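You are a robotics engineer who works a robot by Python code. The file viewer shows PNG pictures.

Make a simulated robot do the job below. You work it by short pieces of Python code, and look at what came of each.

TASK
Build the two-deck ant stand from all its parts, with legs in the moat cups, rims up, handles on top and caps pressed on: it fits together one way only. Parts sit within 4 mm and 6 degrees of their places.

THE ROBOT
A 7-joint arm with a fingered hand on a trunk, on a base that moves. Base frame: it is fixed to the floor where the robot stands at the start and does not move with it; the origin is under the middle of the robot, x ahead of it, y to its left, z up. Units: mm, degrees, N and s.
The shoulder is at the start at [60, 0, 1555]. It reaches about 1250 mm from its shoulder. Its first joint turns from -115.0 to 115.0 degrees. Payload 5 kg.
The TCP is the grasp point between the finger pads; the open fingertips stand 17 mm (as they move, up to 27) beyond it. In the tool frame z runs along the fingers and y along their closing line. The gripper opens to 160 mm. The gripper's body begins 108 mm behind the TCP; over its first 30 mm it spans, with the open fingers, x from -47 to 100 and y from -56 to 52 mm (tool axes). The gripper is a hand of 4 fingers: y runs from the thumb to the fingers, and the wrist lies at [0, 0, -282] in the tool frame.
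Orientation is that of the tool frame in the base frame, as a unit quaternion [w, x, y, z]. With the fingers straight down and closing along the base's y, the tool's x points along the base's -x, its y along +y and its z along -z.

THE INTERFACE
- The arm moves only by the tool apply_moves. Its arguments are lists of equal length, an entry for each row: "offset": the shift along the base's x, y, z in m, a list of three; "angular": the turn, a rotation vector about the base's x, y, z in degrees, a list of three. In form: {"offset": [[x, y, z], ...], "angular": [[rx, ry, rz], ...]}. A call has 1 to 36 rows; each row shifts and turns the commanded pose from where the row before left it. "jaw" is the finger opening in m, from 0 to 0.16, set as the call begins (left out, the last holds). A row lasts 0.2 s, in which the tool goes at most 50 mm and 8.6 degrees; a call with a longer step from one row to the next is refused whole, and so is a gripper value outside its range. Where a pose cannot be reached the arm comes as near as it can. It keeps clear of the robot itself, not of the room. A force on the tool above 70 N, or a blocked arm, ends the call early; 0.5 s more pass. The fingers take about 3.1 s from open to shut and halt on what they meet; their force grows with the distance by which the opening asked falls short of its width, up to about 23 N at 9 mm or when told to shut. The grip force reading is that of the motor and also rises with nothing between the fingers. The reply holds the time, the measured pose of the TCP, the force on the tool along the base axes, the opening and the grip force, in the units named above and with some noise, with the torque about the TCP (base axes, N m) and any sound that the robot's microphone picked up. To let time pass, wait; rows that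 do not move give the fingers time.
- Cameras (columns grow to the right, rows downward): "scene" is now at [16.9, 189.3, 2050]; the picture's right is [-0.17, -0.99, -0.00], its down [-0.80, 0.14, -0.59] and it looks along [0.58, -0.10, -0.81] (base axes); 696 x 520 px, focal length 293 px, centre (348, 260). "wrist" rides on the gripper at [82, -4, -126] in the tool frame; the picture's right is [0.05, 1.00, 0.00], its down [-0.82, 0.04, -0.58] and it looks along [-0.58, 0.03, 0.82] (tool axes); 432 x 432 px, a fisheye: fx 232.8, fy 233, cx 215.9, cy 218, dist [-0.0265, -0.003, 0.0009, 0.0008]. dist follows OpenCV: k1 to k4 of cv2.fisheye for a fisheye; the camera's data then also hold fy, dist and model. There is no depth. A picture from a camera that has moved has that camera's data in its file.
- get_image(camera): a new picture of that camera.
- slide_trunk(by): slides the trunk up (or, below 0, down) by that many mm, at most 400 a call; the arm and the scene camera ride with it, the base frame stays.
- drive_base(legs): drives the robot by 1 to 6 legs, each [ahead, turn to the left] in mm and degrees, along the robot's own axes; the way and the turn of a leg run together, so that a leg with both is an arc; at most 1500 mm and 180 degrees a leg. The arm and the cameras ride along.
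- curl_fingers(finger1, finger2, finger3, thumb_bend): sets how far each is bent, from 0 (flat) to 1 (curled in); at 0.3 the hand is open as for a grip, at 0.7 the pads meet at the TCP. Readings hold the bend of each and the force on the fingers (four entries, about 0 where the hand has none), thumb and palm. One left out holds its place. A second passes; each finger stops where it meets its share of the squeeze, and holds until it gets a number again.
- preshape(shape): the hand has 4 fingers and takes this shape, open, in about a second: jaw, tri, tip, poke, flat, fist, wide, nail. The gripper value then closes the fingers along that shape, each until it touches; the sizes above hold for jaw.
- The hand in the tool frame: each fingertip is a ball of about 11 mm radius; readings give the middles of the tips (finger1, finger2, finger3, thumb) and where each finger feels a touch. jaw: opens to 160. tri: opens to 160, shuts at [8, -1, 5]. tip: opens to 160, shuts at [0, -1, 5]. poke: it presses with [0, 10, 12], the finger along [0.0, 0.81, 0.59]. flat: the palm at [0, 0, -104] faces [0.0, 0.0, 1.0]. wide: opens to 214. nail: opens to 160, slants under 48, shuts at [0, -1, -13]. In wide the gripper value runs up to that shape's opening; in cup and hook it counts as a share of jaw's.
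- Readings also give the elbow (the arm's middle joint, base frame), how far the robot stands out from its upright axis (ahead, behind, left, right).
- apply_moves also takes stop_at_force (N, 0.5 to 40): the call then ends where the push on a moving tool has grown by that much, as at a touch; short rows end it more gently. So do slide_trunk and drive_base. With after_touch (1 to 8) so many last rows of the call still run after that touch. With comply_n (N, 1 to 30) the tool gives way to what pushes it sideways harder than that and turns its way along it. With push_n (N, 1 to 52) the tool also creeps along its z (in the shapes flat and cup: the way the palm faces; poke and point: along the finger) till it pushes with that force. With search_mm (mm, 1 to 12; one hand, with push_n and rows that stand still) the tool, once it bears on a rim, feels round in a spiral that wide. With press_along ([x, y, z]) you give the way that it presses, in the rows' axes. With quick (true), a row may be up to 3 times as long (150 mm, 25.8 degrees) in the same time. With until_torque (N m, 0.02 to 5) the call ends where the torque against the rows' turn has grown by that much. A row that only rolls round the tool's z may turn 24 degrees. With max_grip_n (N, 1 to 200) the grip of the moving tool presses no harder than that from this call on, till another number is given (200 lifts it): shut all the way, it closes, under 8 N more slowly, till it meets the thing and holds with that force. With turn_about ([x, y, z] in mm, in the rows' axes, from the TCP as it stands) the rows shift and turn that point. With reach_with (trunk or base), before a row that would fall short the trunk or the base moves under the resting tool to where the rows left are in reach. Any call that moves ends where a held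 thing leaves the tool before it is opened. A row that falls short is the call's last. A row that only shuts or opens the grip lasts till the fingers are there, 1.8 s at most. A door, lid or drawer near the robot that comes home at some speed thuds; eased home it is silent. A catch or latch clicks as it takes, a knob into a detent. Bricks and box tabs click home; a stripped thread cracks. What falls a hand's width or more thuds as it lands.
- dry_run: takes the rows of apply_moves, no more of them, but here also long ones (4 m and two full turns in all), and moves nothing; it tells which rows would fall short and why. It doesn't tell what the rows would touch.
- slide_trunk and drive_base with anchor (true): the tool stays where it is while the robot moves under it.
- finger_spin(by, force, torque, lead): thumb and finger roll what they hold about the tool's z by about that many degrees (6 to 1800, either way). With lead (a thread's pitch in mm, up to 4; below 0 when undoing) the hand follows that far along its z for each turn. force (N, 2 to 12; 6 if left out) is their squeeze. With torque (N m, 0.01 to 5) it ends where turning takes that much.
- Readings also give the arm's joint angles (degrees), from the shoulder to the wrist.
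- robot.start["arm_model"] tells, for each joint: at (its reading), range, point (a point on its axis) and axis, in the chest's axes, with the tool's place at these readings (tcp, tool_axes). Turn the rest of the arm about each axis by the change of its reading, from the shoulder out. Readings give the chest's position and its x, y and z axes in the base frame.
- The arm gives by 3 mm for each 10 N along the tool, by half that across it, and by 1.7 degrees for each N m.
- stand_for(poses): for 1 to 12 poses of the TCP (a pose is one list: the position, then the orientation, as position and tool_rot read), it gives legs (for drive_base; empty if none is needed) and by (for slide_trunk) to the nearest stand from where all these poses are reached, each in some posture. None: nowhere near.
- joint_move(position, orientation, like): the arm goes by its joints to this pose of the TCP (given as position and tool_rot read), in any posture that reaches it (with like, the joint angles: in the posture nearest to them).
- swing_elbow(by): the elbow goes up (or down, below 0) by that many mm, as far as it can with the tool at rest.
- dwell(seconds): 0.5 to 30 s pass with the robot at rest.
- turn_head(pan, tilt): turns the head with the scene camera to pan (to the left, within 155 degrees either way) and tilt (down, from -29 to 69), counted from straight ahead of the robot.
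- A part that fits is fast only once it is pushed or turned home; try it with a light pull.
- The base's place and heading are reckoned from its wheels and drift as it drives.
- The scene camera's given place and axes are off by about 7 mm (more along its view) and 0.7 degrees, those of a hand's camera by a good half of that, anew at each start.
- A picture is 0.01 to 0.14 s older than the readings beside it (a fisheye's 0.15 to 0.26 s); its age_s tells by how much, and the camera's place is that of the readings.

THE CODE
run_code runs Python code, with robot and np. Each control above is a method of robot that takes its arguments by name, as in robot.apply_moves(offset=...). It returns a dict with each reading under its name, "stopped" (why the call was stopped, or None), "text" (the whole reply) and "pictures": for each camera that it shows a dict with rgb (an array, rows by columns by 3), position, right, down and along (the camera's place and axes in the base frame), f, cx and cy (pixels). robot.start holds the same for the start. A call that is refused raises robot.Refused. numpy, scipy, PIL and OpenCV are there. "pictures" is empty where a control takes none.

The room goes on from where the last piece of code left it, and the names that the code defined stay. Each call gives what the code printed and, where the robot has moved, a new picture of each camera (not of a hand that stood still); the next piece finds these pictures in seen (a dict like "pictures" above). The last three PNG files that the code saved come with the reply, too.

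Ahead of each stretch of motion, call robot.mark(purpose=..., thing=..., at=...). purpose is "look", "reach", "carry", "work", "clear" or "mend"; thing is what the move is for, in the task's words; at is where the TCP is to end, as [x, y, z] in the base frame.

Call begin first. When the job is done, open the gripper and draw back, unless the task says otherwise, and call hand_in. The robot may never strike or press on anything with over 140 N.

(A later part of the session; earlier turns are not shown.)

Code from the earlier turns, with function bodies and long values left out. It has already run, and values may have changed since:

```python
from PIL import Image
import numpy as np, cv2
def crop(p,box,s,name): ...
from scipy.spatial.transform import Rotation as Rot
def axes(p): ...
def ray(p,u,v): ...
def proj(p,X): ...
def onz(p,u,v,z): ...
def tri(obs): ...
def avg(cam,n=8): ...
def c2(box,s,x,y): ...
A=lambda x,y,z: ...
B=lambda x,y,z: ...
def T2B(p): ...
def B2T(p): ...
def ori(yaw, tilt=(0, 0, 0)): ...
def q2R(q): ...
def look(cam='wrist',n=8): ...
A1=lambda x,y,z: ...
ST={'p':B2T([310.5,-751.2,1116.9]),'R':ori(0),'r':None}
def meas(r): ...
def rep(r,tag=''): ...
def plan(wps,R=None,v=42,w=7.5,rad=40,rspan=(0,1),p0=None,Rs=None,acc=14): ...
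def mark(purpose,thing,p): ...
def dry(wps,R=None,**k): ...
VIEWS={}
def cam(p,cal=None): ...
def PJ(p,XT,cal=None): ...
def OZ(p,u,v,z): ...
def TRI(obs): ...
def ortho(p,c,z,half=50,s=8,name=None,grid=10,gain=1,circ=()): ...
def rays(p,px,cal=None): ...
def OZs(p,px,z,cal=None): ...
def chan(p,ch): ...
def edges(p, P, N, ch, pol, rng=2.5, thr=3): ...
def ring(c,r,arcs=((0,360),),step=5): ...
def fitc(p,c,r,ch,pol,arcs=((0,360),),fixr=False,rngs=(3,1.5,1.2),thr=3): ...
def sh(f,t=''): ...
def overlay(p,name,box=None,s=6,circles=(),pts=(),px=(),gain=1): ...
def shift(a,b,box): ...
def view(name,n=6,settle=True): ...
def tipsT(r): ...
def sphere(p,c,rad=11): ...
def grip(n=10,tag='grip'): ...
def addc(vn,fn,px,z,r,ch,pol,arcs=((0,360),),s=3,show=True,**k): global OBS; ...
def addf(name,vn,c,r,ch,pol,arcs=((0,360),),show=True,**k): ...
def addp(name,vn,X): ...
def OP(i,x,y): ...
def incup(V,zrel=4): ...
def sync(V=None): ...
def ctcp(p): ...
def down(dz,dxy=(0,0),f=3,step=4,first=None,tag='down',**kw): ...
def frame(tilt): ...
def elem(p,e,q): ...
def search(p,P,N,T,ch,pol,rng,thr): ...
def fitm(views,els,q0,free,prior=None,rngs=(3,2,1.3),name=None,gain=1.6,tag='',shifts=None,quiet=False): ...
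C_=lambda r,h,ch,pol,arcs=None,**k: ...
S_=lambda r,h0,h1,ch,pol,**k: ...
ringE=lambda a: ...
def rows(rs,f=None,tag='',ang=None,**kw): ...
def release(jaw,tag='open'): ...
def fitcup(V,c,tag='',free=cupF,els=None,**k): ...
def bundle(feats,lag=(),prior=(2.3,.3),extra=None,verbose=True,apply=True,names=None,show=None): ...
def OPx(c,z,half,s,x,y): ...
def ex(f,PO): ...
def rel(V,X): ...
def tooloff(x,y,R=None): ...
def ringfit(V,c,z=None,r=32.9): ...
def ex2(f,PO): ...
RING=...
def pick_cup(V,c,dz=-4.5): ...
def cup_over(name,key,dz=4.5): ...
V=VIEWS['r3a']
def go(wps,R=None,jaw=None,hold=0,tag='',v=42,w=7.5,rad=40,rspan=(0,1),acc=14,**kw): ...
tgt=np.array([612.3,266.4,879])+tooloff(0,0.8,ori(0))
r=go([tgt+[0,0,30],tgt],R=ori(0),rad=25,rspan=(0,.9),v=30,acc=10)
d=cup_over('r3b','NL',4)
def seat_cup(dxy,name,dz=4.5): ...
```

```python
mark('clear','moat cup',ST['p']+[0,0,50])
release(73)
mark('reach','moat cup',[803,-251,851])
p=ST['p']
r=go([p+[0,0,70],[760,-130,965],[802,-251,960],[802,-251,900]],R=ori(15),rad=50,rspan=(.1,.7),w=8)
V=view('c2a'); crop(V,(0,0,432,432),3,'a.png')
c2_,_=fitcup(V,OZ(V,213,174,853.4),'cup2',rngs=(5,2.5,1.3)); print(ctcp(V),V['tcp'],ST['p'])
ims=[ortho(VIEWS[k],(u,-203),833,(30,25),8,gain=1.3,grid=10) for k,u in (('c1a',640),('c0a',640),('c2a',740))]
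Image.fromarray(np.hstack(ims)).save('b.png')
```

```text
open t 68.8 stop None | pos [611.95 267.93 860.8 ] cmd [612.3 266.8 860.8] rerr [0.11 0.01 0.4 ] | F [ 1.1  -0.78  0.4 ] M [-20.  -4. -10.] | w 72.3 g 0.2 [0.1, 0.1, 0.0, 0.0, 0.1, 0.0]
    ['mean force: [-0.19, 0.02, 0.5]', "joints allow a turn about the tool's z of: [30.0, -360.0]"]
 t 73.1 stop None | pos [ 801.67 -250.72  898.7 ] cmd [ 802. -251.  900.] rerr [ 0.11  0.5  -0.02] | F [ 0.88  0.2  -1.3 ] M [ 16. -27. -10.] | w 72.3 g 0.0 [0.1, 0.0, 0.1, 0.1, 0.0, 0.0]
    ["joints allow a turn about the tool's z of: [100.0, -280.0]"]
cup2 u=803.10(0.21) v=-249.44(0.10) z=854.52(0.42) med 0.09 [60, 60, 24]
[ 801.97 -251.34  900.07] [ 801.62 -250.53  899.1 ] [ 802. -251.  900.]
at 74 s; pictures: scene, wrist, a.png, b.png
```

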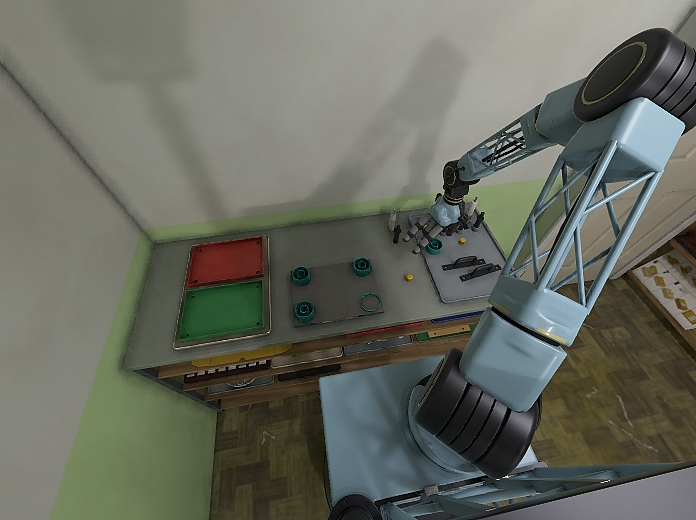

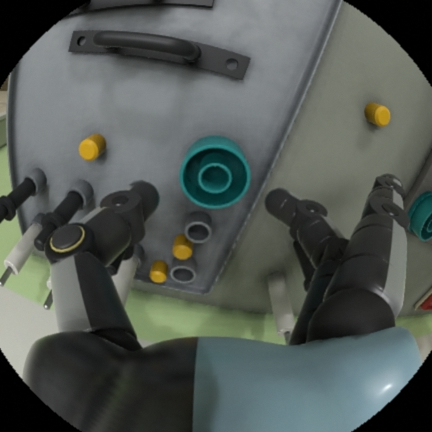

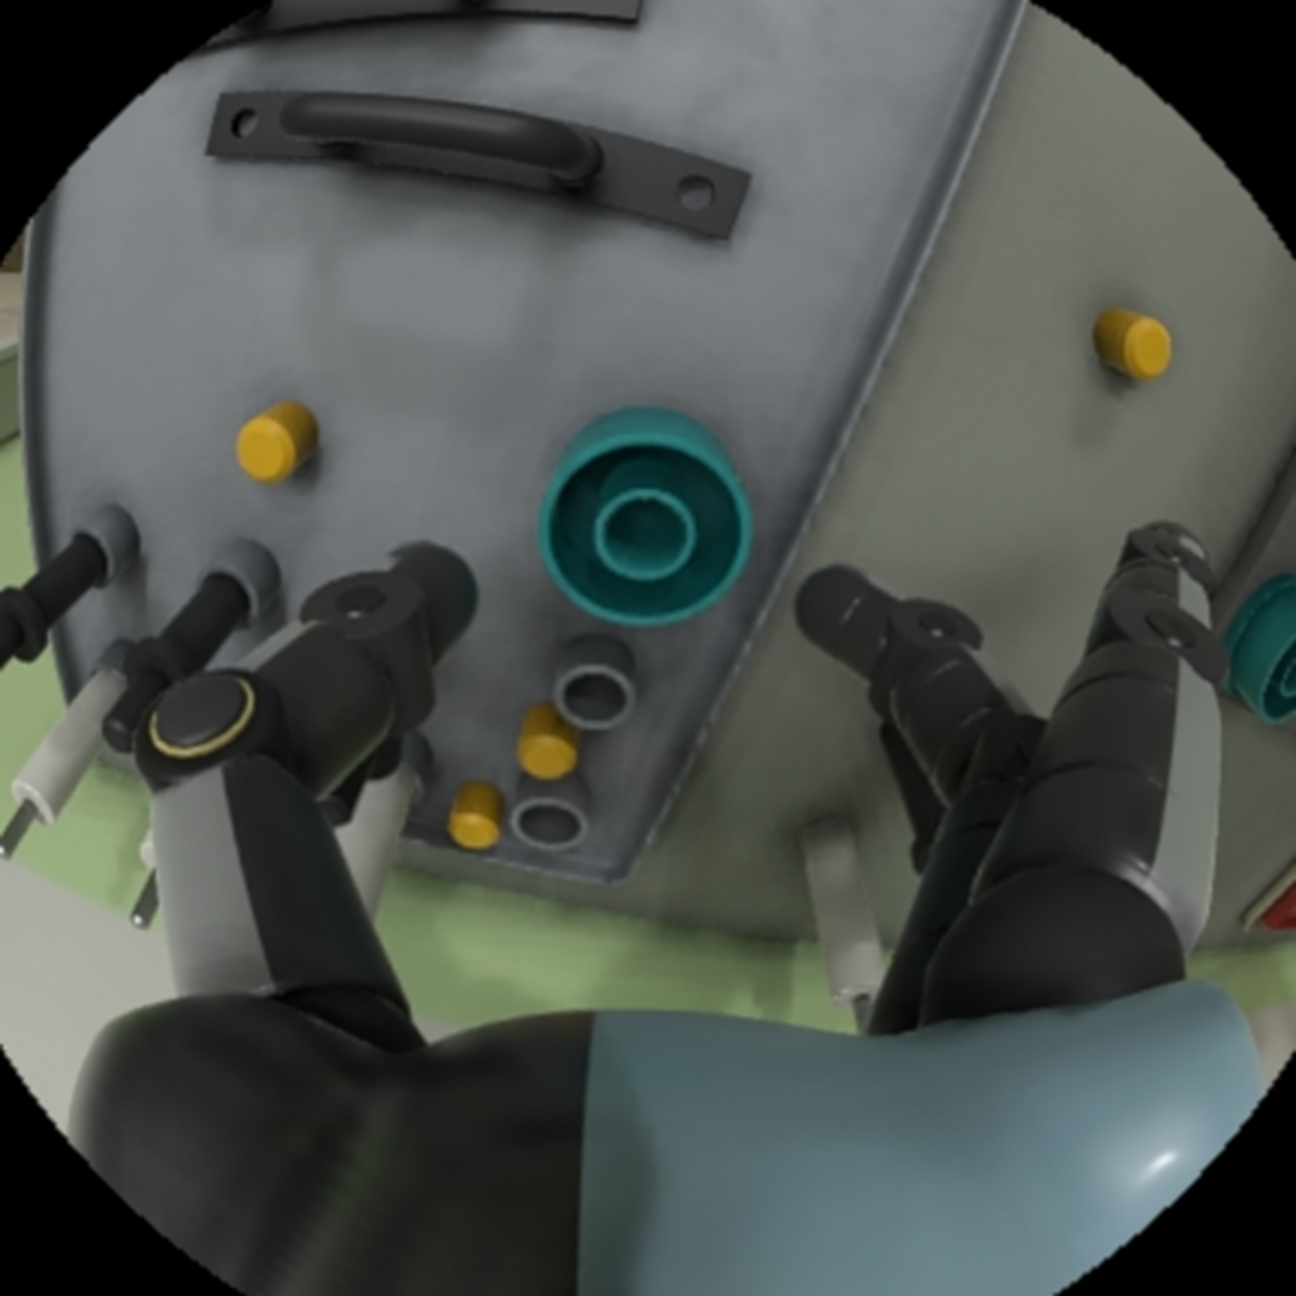

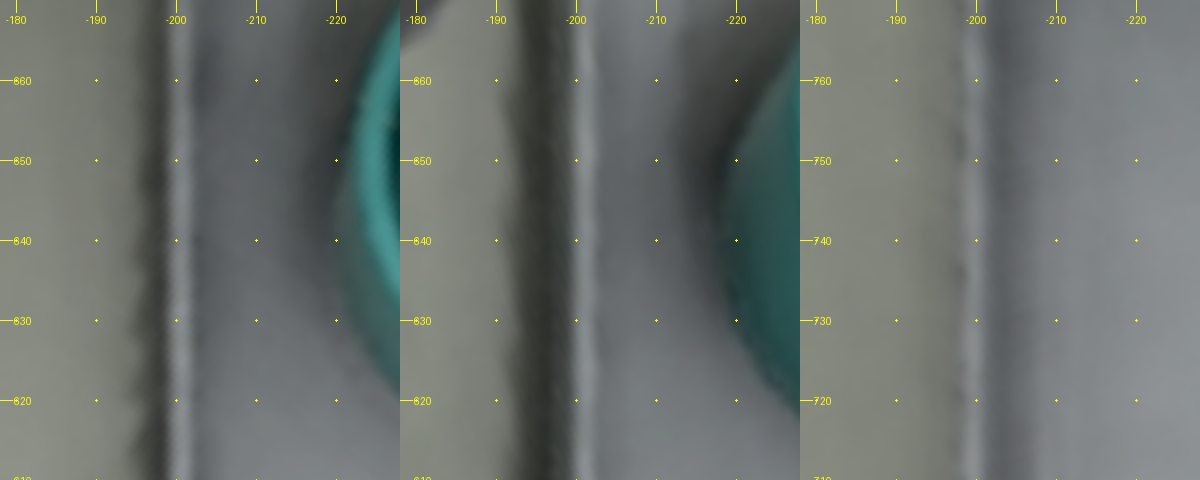

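```python
M0=ori(0).as_matrix().T@axes(VIEWS['c3c'])
def rerr(V): return B2T(np.degrees((Rot.from_matrix(axes(V)@M0.T)*V['cmd'][1].inv()).as_rotvec()))
for k in VIEWS: print(k,rerr(VIEWS[k]),end='; ')
print()
tgt=rel(V,c2_)+[0,0,-2.5]+tooloff(0,0.8)
mark('reach','moat cup',tgt)
go([tgt],v=30,acc=10,jaw=69,tag='down'); r=grip(10)
if r['grasp_force']>5 and r['width']>50:
    tgt=np.r_[RING['NR'][:2],880]+tooloff(0,0.8)+[-.7,0,0]
    mark('carry','moat cup',tgt-[0,0,15])
    r=go([ST['p']+[-3,0,70],tgt+[0,0,40],tgt],rad=35)
    d=cup_over('r4a','NR',2.5)
```

```text
c3a [ 0.04 -0.04 -0.06]; c3b [-0.    0.03 -0.01]; c3c [-0.  0.  0.]; c3d [ 0.3  -0.18 -0.01]; c3e [-0.06 -0.13  0.  ]; c3f [ 0.06  0.03 -0.13]; c3g [ 0.06  0.02 -0.13]; r1a [-0.03 -0.01  0.01]; r1b [-0.01 -0.03 -0.07]; r1c [ 0.07 -0.06 -0.07]; r1d [ 0.06 -0.07 -0.1 ]; c0a [ 0.2  -0.14 -0.08]; r2a [ 0.23 -0.15 -0.07]; r2b [ 0.19 -0.11 -0.11]; r2c [ 0.13 -0.07 -0.11]; c1a [-0.06 -0.14 -0.1 ]; r3a [ 0.19 -0.17  0.23]; r3b [0.2  0.06 0.2 ]; r3c [0.24 0.05 0.25]; c2a [0.11 0.28 0.06]; 
down t 75.0 stop None | pos [ 801.48 -249.43  850.6 ] cmd [ 802.93 -248.33  851.95] rerr [0.   0.47 0.21] | F [-0.56 -0.23  0.  ] M [-10.  -2.  10.] | w 68.7 g 0.0 [0.0, 0.4, 0.0, 0.0, 0.0, 0.0]
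    ['touch: [-, [-6.4, 47.6, 16.1], -, -]', "joints allow a turn about the tool's z of: [100.0, -280.0]"]
grip t 76.5 stop None | pos [ 801.7  -249.49  850.6 ] cmd [ 802.93 -248.33  851.95] rerr [-0.11  0.44  0.21] | F [-0.22 -1.28  0.3 ] M [  7. -29. -10.] | w 55.3 g 10.2 [0.0, 8.6, 0.1, 0.0, 8.6, 0.1]
    ['mean force: [0.27, 0.03, 0.11]', 'touch: [-, [-0.7, 29.6, 5.5], -, [-1.8, -31.0, 4.2]]', "joints allow a turn about the tool's z of: [100.0, -280.0]"]
    tips [[29.7, 112.5, -5.0], [0.5, 37.5, 6.6], [-29.7, 112.7, -4.8], [0.3, -41.2, 4.6]]
 t 79.5 stop None | pos [611.15  45.32 881.1 ] cmd [612.19  45.97 880.  ] rerr [0.03 0.36 0.09] | F [-0.01  0.51 -0.3 ] M [ -5. -22. -10.] | w 54.8 g 9.9 [0.0, 8.6, 0.0, 0.1, 8.7, 0.0]
    ['touch: [-, [-1.7, 28.8, 5.8], -, [-2.1, -31.2, 4.3]]', "joints allow a turn about the tool's z of: [70.0, -330.0]"]
cup u=612.07(0.16) v=44.11(0.09) z=883.41(0.26) a=0.37(0.31) b=0.05(0.42) med 0.18 [60, 60, 24, 19]
ring u=610.88(0.19) v=46.14(0.20) med 0.26 [31]
rel [ 1.24 -0.93  2.8 ] bottom [611.88  44.09 855.41] shift [-1.29  1.97] prior shift [1.22 1.11] cam-cmd [-1.37 -0.93  0.61] read-cmd [-1.   -0.84  1.5 ]
at 80 s; pictures: scene, wrist, a.png
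```

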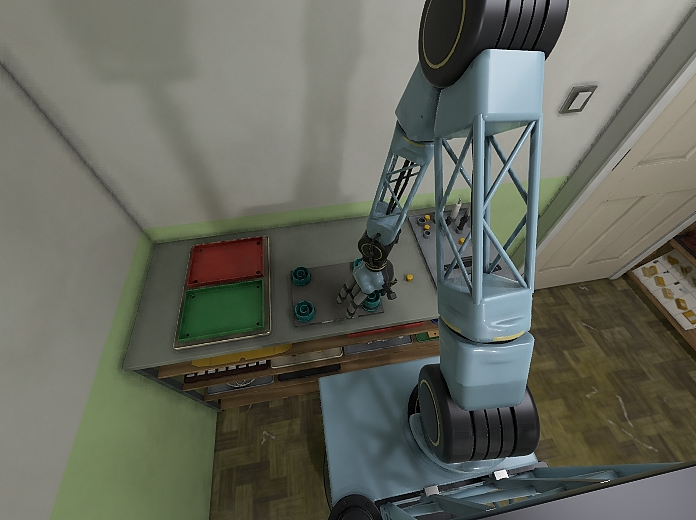

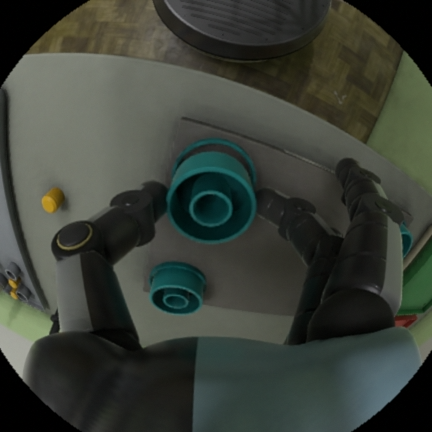

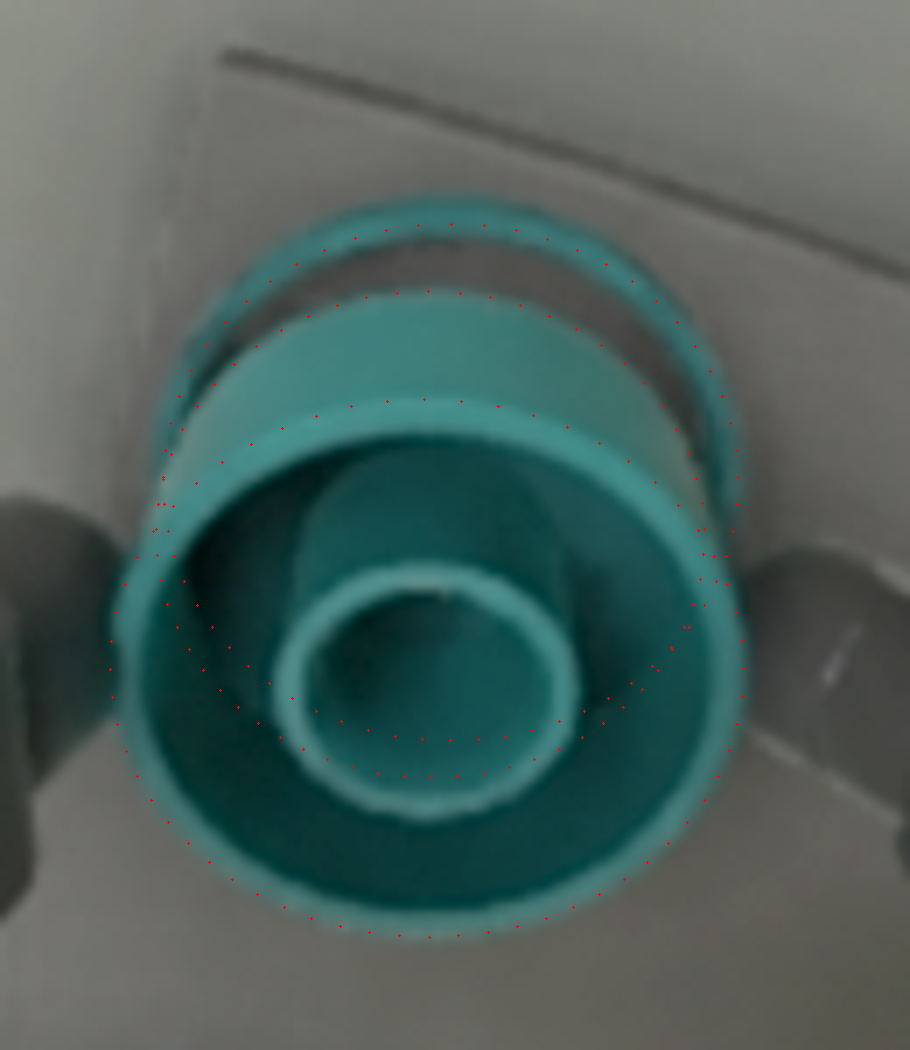

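```python
c,q=seat_cup((-1.4,1.8),'r4b',2.8)
print(rerr(VIEWS['r4a']),rerr(VIEWS['r4b']))
```

```text
down t 81.9 stop stopped in row 6: the force on the tool changed by as much as was asked; the commanded pose now lies on the row's line, as far along as the tool got | pos [609.49  46.28 862.8 ] cmd [610.79  47.77 862.8 ] rerr [0.03 0.36 0.21] | F [ 0.37 -0.74  1.6 ] M [ 15.  24. -30.] | w 54.6 g 10.2 [0.0, 9.1, 0.0, 0.0, 9.9, 0.0]
    ['touch: [-, [-2.1, 29.1, 6.4], -, [-1.8, -29.9, 4.2]]', "joints allow a turn about the tool's z of: [70.0, -330.0]", "stopped in row 6: the force on the tool changed by as much as was asked; the commanded pose now lies on the row's line, as far along as the tool got"]
cup u=612.20(0.27) v=45.15(0.10) z=866.77(0.46) a=1.12(0.52) b=0.43(0.45) med 0.17 [60, 60, 24]
[0.02, -0.92, 1.58]
[0.17 0.34 0.14] [ 0.16  0.44 -0.01]
at 82 s; pictures: scene, wrist, a.png
```

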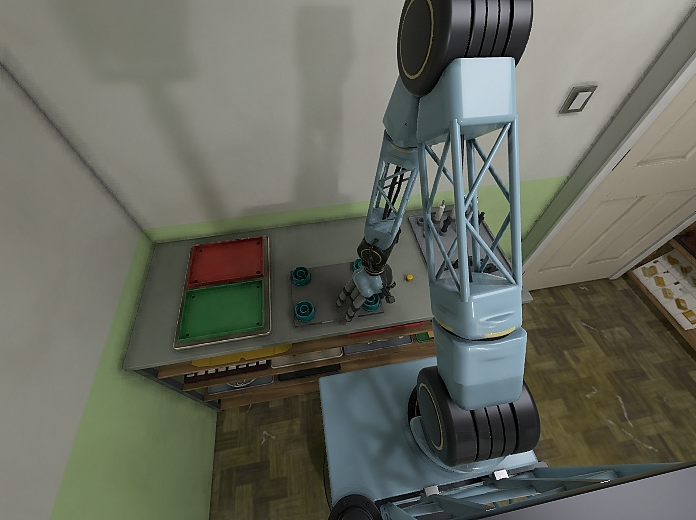

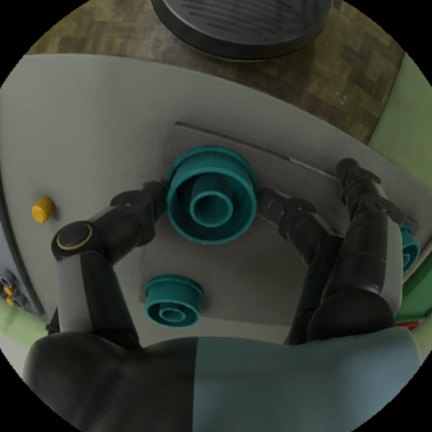

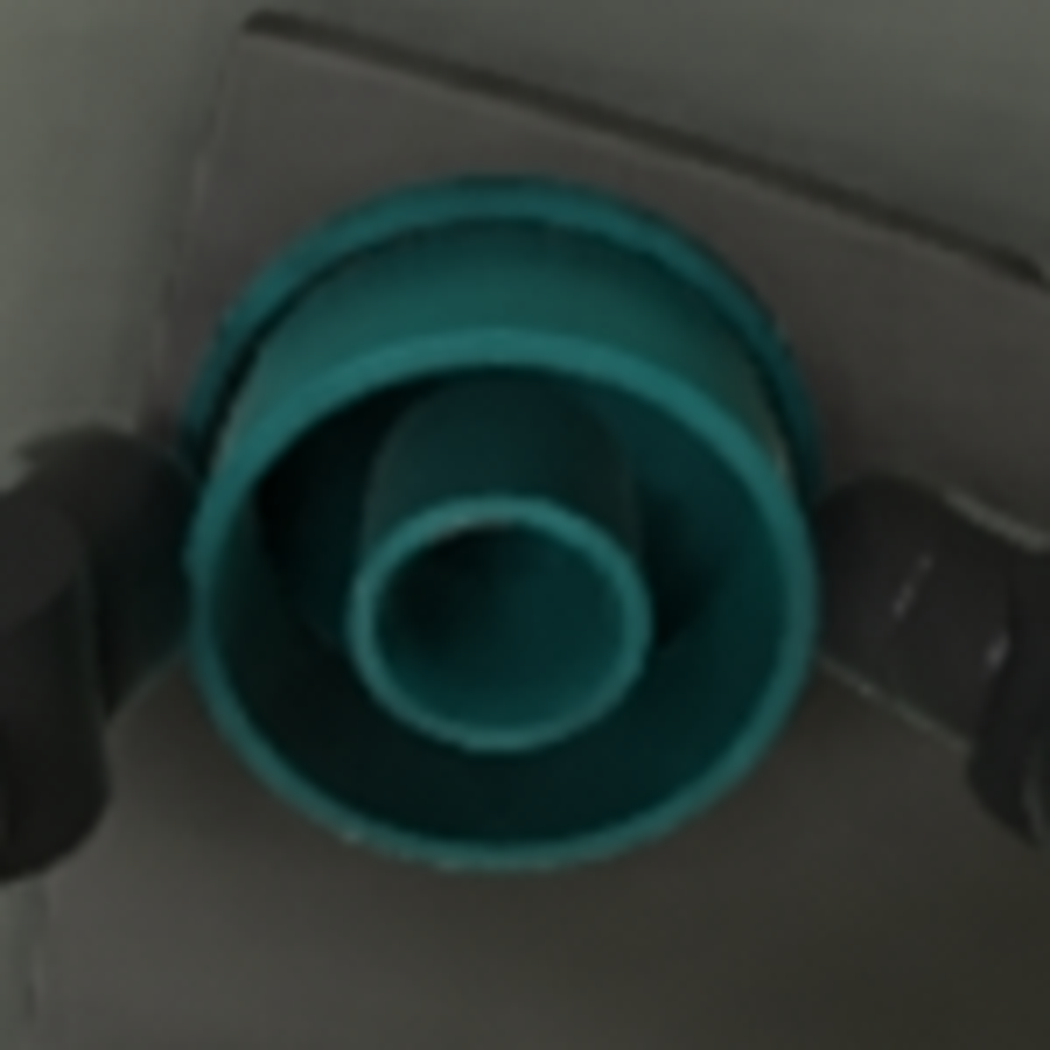

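```python
def bright(p,box,s,gain=2.0):
    im=Image.fromarray(np.clip(255*(p['rgb']/255.)**(1/gain),0,255).astype(np.uint8)).crop(box); return im.resize((int(im.width*s),int(im.height*s)),Image.BICUBIC)
a=bright(VIEWS['c3c'],(165,215,305,345),6); b=bright(VIEWS['c3a'],(175,170,315,300),6)
Image.fromarray(np.hstack([a,b])).save('a.png')
a=bright(VIEWS['r2a'],(0,185,90,320),6); b=bright(VIEWS['c2a'],(0,165,90,300),6); c=bright(VIEWS['c0a'],(100,250,190,385),6)
Image.fromarray(np.hstack([a,b,c])).save('b.png')
```

```text
at 82 s; pictures: a.png, b.png
```

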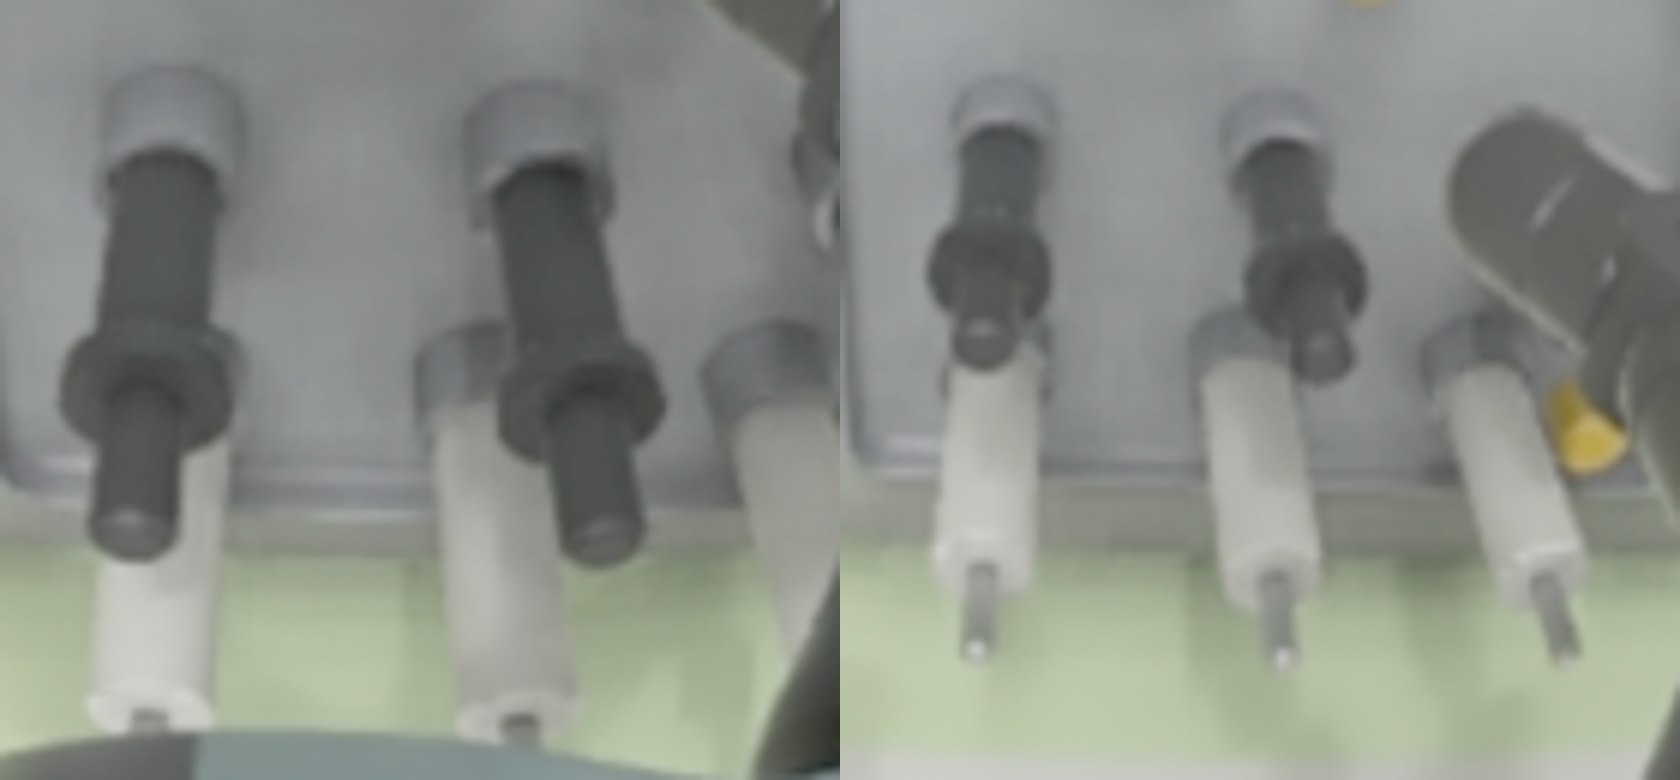

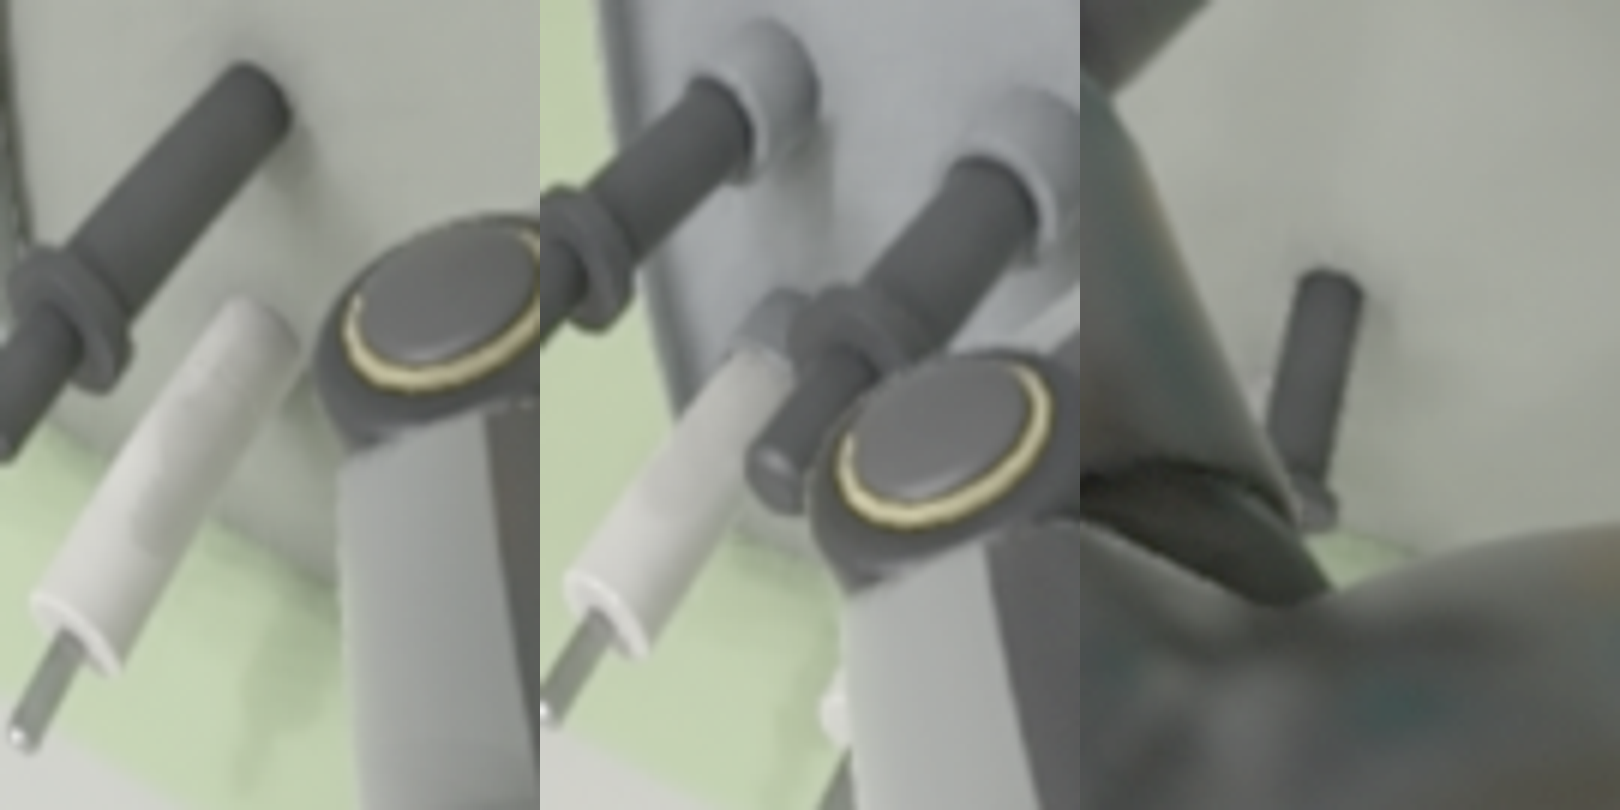

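```python
Vv=VIEWS
f1=lambda x,y:(Vv['c3c'],*c2((165,215),6,x,y)); f2=lambda x,y:(Vv['c3a'],*c2((175,170),6,x-840,y)); f3=lambda x,y:(Vv['r2a'],*c2((0,185),6,x,y)); f4=lambda x,y:(Vv['c2a'],*c2((0,165),6,x-540,y)); f5=lambda x,y:(Vv['c0a'],*c2((100,250),6,x-1080,y))
print('leg2 top',TRI([f1(600,540),f4(778,473),f2(1323,357)]))
print('leg2 collar',TRI([f1(583,410),f4(846,355),f2(1306,290)]))
print('post3 top',TRI([f1(150,713),f4(605,615),f2(984,570)]))
print('post3 pin',TRI([f4(545,715),f2(979,650)]))
print('leg0 foot',TRI([f3(258,100),f5(1331,290)]))
print('post0 foot',TRI([f3(268,328),(Vv['c2a'],*c2((0,0),3,828,835))]))
print('post0 top',TRI([f3(75,635),(Vv['c2a'],*c2((0,0),3,860,995))]))
print('post0 pin',TRI([f3(22,738),(Vv['c3c'],*c2((0,0),3,1252,950))]))
for n,a,b in [('cap0',(Vv['c2a'],1148,350),(Vv['c1a'],1080,395)),('cap1',(Vv['c2a'],262,452),(Vv['c3a'],790,486)),('cap3',(Vv['c2a'],475,826),(Vv['c3a'],900,728))]:
    print(n,TRI([(a[0],*c2((0,0),3,*a[1:])),(b[0],*c2((0,0),3,*b[1:]))]))
print('cap2',OZ(Vv['c2a'],*c2((0,0),3,548,754),850))
# leg model: origin at the collar's top face
legE=lambda:[S_('rs',lambda q:-q['tc']-38,lambda q:-q['tc']-12,'L',1),C_('rc',0,'L',1,((35,95),(-95,-35))),S_('rp',14,lambda q:q['hp']-4,'L',1,n=6),C_('rp',lambda q:q['hp']-1,'L',1,((-60,60),),step=12)]
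q=fitm([Vv['c3c'],Vv['c2a'],Vv['c3a']],[legE(),[S_('rs',lambda q:-q['tc']-34,lambda q:-q['tc']-12,'L',1),C_('rp',lambda q:q['hp']-1,'L',1,((-40,40),),step=12)],legE()[:2]],dict(u=872,v=-384,z=890,rs=10,rc=14,rp=7,tc=5,hp=26),['u','v','z','rs','rc','rp','hp','a','b'],name='a.png',rngs=(4,3,2,1.3),gain=2)
```

```text
leg2 top (array([ 871.96, -384.26,  915.46]), [0.6, 0.1, 0.6])
leg2 collar (array([ 869.84, -384.81,  892.24]), [1.3, 1.3, 1.9])
post3 top (array([ 942.62, -453.16,  911.24]), [0.9, 0.2, 0.7])
post3 pin (array([ 942.77, -453.41,  937.19]), [0.6, 0.6])
leg0 foot (array([ 867.97, -116.24,  819.71]), [1.0, 1.0])
post0 foot (array([ 935.74, -114.44,  819.06]), [1.8, 1.8])
post0 top (array([ 937.21, -115.69,  907.84]), [0.0, 0.0])
post0 pin (array([ 936.47, -115.15,  932.89]), [0.9, 0.9])
cap0 (array([ 686.99, -116.27,  839.57]), [0.4, 0.4])
cap1 (array([ 812.94, -371.  ,  841.31]), [0.7, 0.7])
cap3 (array([ 960.88, -274.98,  836.36]), [0.5, 0.5])
cap2 [ 895.75 -255.41  850.  ]
 u=871.16(0.55) v=-383.44(0.18) z=892.25(0.50) rs=9.53(0.12) rc=13.65(0.26) rp=6.62(0.19) hp=26.08(0.59) a=-1.13(1.12) b=-0.27(0.40) med 0.20 [24, 22, 12, 11, 24, 7, 21, 21]
at 82 s; pictures: a.png
```

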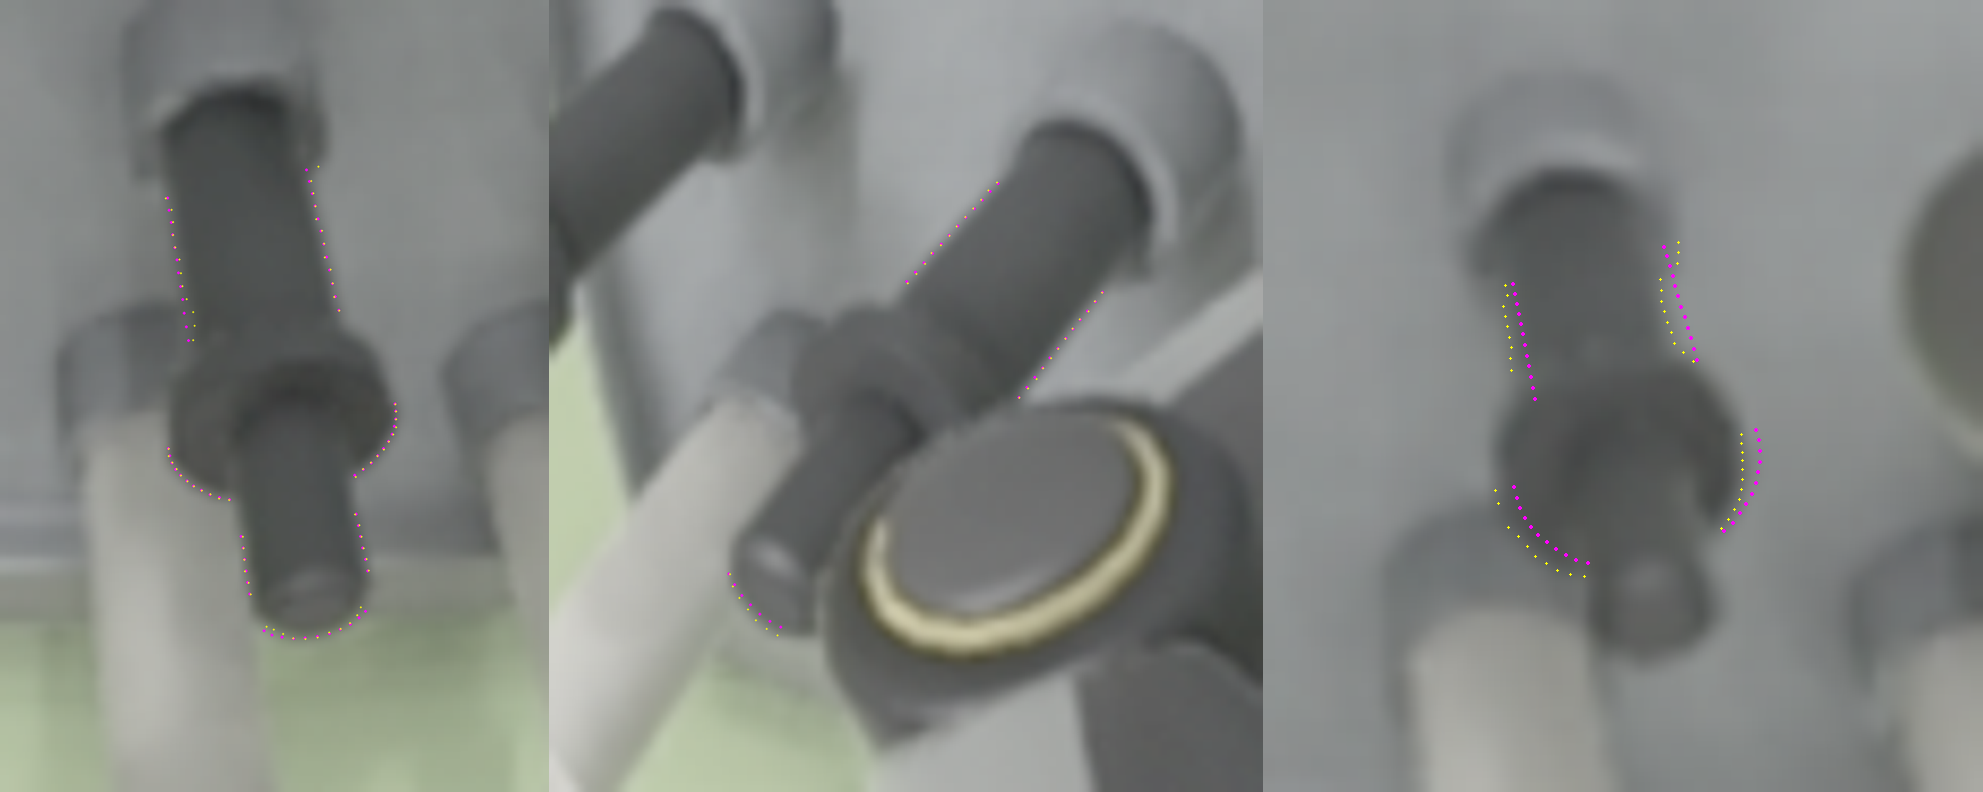

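```python
def fixR(e): ST['R']=Rot.from_rotvec(np.radians(T2B(e)))*ST['R']
fixR([0.15,0.35,0.08]); ST['p']=ST['p']+[-0.9,-0.9,0]
mark('clear','moat cup',ST['p']+[0,0,50])
release(72)
p=ST['p']
go([p+[0,0,45]],v=30,acc=14,tag='up') if False else None
mark('reach','leg',[868,-116,908])
r=go([p+[0,0,80],[800,-90,985],[868,-116,985],[868,-116,955]],R=ori(15),rad=50)
V=view('l0a'); crop(V,(0,0,432,432),3,'a.png'); print(rerr(V),ctcp(V),V['tcp'])
```

```text
open t 83.8 stop None | pos [609.52  46.6  862.5 ] cmd [609.89  46.87 862.8 ] rerr [-0.12  0.01  0.13] | F [-0.47 -0.62 -0.4 ] M [-2. 10. 10.] | w 71.7 g 0.1 [0.0, 0.0, 0.0, 0.0, 0.1, 0.0]
    ['mean force: [-0.25, -0.32, 0.72]', "joints allow a turn about the tool's z of: [70.0, -330.0]"]
 t 86.9 stop None | pos [ 869.38 -115.46  955.3 ] cmd [ 868. -116.  955.] rerr [0.   0.   0.32] | F [-0.1  -0.02  0.3 ] M [-10.  -2.  30.] | w 71.7 g 0.0 [0.1, 0.0, 0.0, 0.1, 0.0, 0.0]
    ["joints allow a turn about the tool's z of: [90.0, -290.0]"]
[ 0.09 -0.04  0.21] [ 867.57 -115.62  954.39] [ 869.21 -115.6   955.4 ]
at 87 s; pictures: scene, wrist, a.png
```

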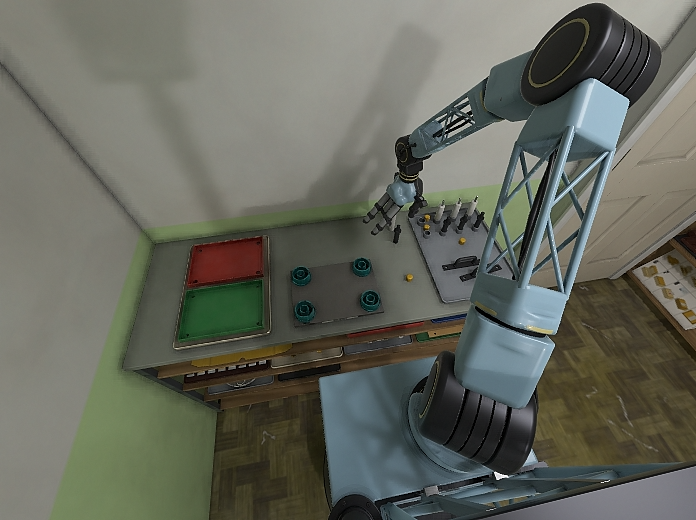

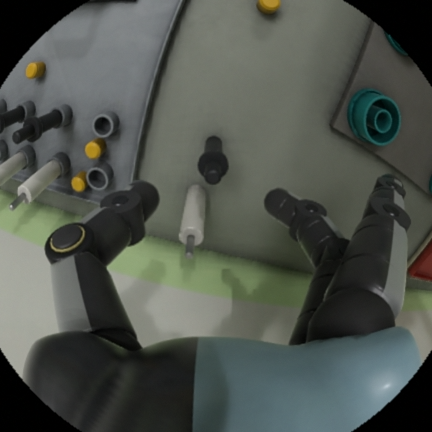

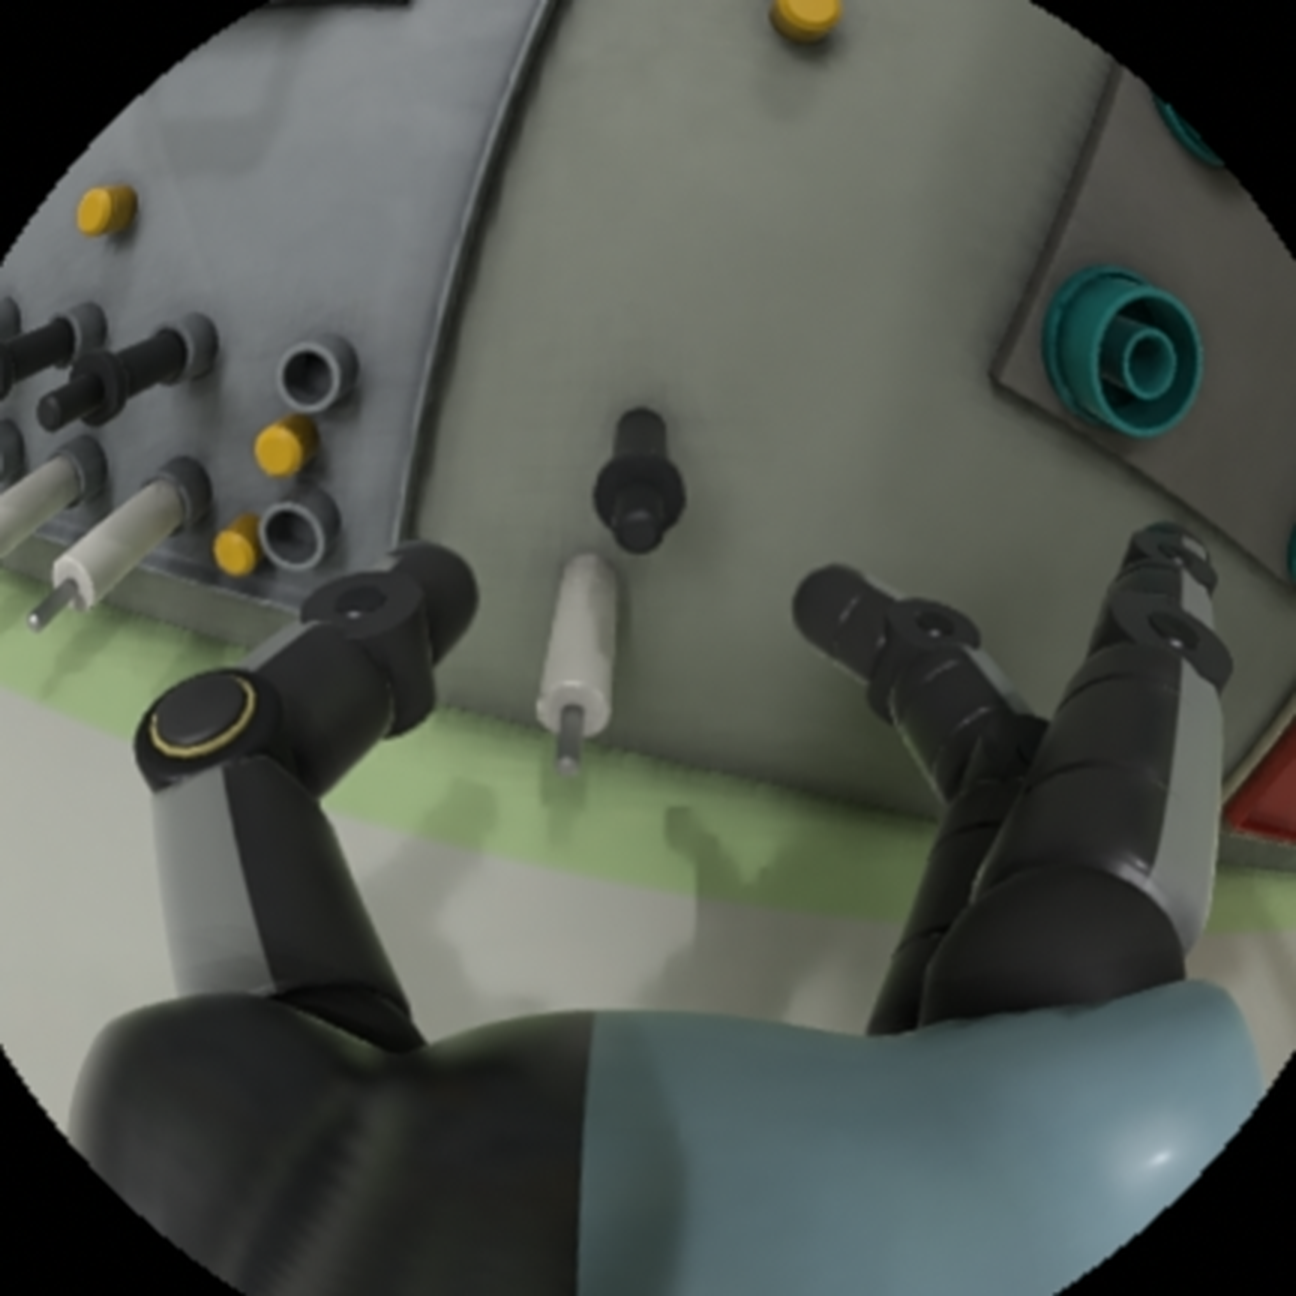

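```python
E_sh=lambda a=-60,b=-30,**k:S_('rs',a,b,'L',1,**k)
E_foot=lambda:C_('rs',lambda q:-q['L']+.7,'L',1,((120,240),),step=12)
E_col=lambda:C_('rc',0,'L',1,((40,88),(-88,-40)),step=8)
E_colb=lambda:C_('rc',lambda q:-q['tc'],'L',1,((95,125),(-125,-95)),step=8)
E_top=lambda:C_('rp',lambda q:q['hp']-1,'L',1,((-70,70),),step=14)
E_peg=lambda:S_('rp',12,lambda q:q['hp']-3,'L',1,n=6)
q=fitm([Vv['l0a'],Vv['r2a'],Vv['r2c']],[[E_sh(-65,-35),E_foot(),E_col(),E_colb(),E_top()],[E_sh(-65,-14),E_foot(),C_('rc',0,'L',1,((-90,-40),),step=8)],[E_sh(-65,-14),E_foot()]],dict(u=868,v=-116,z=888.7,rs=9.6,rc=13.7,rp=6.7,tc=5,hp=26,L=68.5),['u','v','z','rs','rc','rp','hp','L','tc'],name='a.png',rngs=(3,2,1.3),gain=2,prior={'z':1.5,'tc':2})
LEG={k:q[k] for k in ('rs','rc','rp','hp','L','tc')}; ql=q
print('post0',TRI([f3(75,635),(Vv['l0a'],*c2((0,0),3,574,709))]),TRI([f3(22,738),(Vv['l0a'],*c2((0,0),3,568,768))]))
print('leg1',TRI([(Vv['l0a'],*c2((0,0),3,51,412)),(Vv['c2a'],*c2((0,0),3,337,812))]),OZ(Vv['l0a'],*c2((0,0),3,51,412),917))
print('post1',TRI([(Vv['l0a'],*c2((0,0),3,35,622)),f2(1563,657)]))
print('cap2',TRI([(Vv['l0a'],*c2((0,0),3,277,451)),(Vv['c2a'],*c2((0,0),3,548,754))]),'cap3',TRI([(Vv['l0a'],*c2((0,0),3,233,552)),(Vv['c2a'],*c2((0,0),3,475,826))]))
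print('sockets',TRI([(Vv['l0a'],*c2((0,0),3,310,376)),(Vv['c2a'],*c2((0,0),3,595,695))]),TRI([(Vv['l0a'],*c2((0,0),3,291,535)),(Vv['c2a'],*c2((0,0),3,549,824))]))
```

```text
u=867.19(0.23) v=-116.13(0.10) z=887.84(0.49) rs=9.81(0.14) rc=13.73(0.19) rp=6.74(0.67) hp=25.04(1.77) L=68.51(0.58) tc=4.95(1.78) med 0.21 [24, 11, 14, 8, 11, 24, 11, 7, 24, 11]
post0 (array([ 936.53, -115.84,  907.76]), [0.5, 0.5]) (array([ 937.78, -115.61,  933.49]), [0.0, 0.0])
leg1 (array([ 869.91, -311.34,  918.72]), [0.0, 0.0]) [ 870.76 -313.15  917.  ]
post1 (array([ 943.22, -316.21,  936.22]), [0.6, 0.6])
cap2 (array([ 903.2 , -254.82,  842.77]), [0.5, 0.5]) cap3 (array([ 956.06, -275.12,  841.51]), [0.6, 0.6])
sockets (array([ 870.79, -245.14,  841.77]), [0.3, 0.3]) (array([ 939.71, -245.52,  843.63]), [0.4, 0.4])
at 87 s; pictures: none, as the robot has not moved
```

```python
def legq(q): return np.array([q['u'],q['v'],q['z']])
V=VIEWS['l0a']
tgt=rel(V,legq(ql))+[0,0,19.5]+tooloff(0,1.0)
mark('reach','leg',tgt)
go([tgt],v=25,acc=9,jaw=28,tag='down',hold=1)
r=grip(10)
V=view('l0b'); rep(V['r']); print(V['r']['fingertips']); bright(V,(150,120,290,260),8,1.8).save('a.png')
```

```text
down t 89.1 stop None | pos [ 867.49 -113.43  907.2 ] cmd [ 867.35 -115.54  907.95] rerr [0.   0.   0.32] | F [1.18 0.68 0.3 ] M [-10.  -2. -20.] | w 28.9 g 0.0 [0.0, 0.0, 0.1, 0.0, 0.1, 0.0]
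    ["joints allow a turn about the tool's z of: [90.0, -290.0]"]
grip t 90.7 stop None | pos [ 867.53 -113.62  907.1 ] cmd [ 867.35 -115.54  907.95] rerr [0.   0.   0.32] | F [-0.14 -0.75  0.5 ] M [ 15.  24. -20.] | w 9.5 g 10.2 [0.0, 8.9, 0.1, 0.1, 9.1, 0.0]
    ['mean force: [-0.13, 0.08, 0.08]', 'touch: [-, [0.8, 6.8, 10.4], -, [0.1, -7.0, 5.2]]', "joints allow a turn about the tool's z of: [90.0, -290.0]"]
    tips [[29.9, 105.9, -0.4], [-0.3, 13.7, 7.3], [-30.2, 106.1, 1.0], [0.6, -18.4, 3.2]]
 t 91.2 stop None | pos [ 867.51 -113.53  907.1 ] cmd [ 867.35 -115.54  907.95] rerr [0.   0.   0.32] | F [-0.29 -0.07  1.  ] M [-24.  15. -10.] | w 9.4 g 10.2 [0.0, 9.0, 0.0, 0.1, 9.1, 0.0]
    ['mean force: [0.29, -0.03, 0.22]', 'touch: [-, [0.6, 7.8, 9.5], -, [0.2, -8.0, 5.4]]']
[[30.2, 104.2, -0.2], [-0.3, 13.7, 7.3], [-30.2, 105.0, 0.4], [0.6, -18.4, 3.2]]
at 91 s; pictures: scene, wrist, a.png
```

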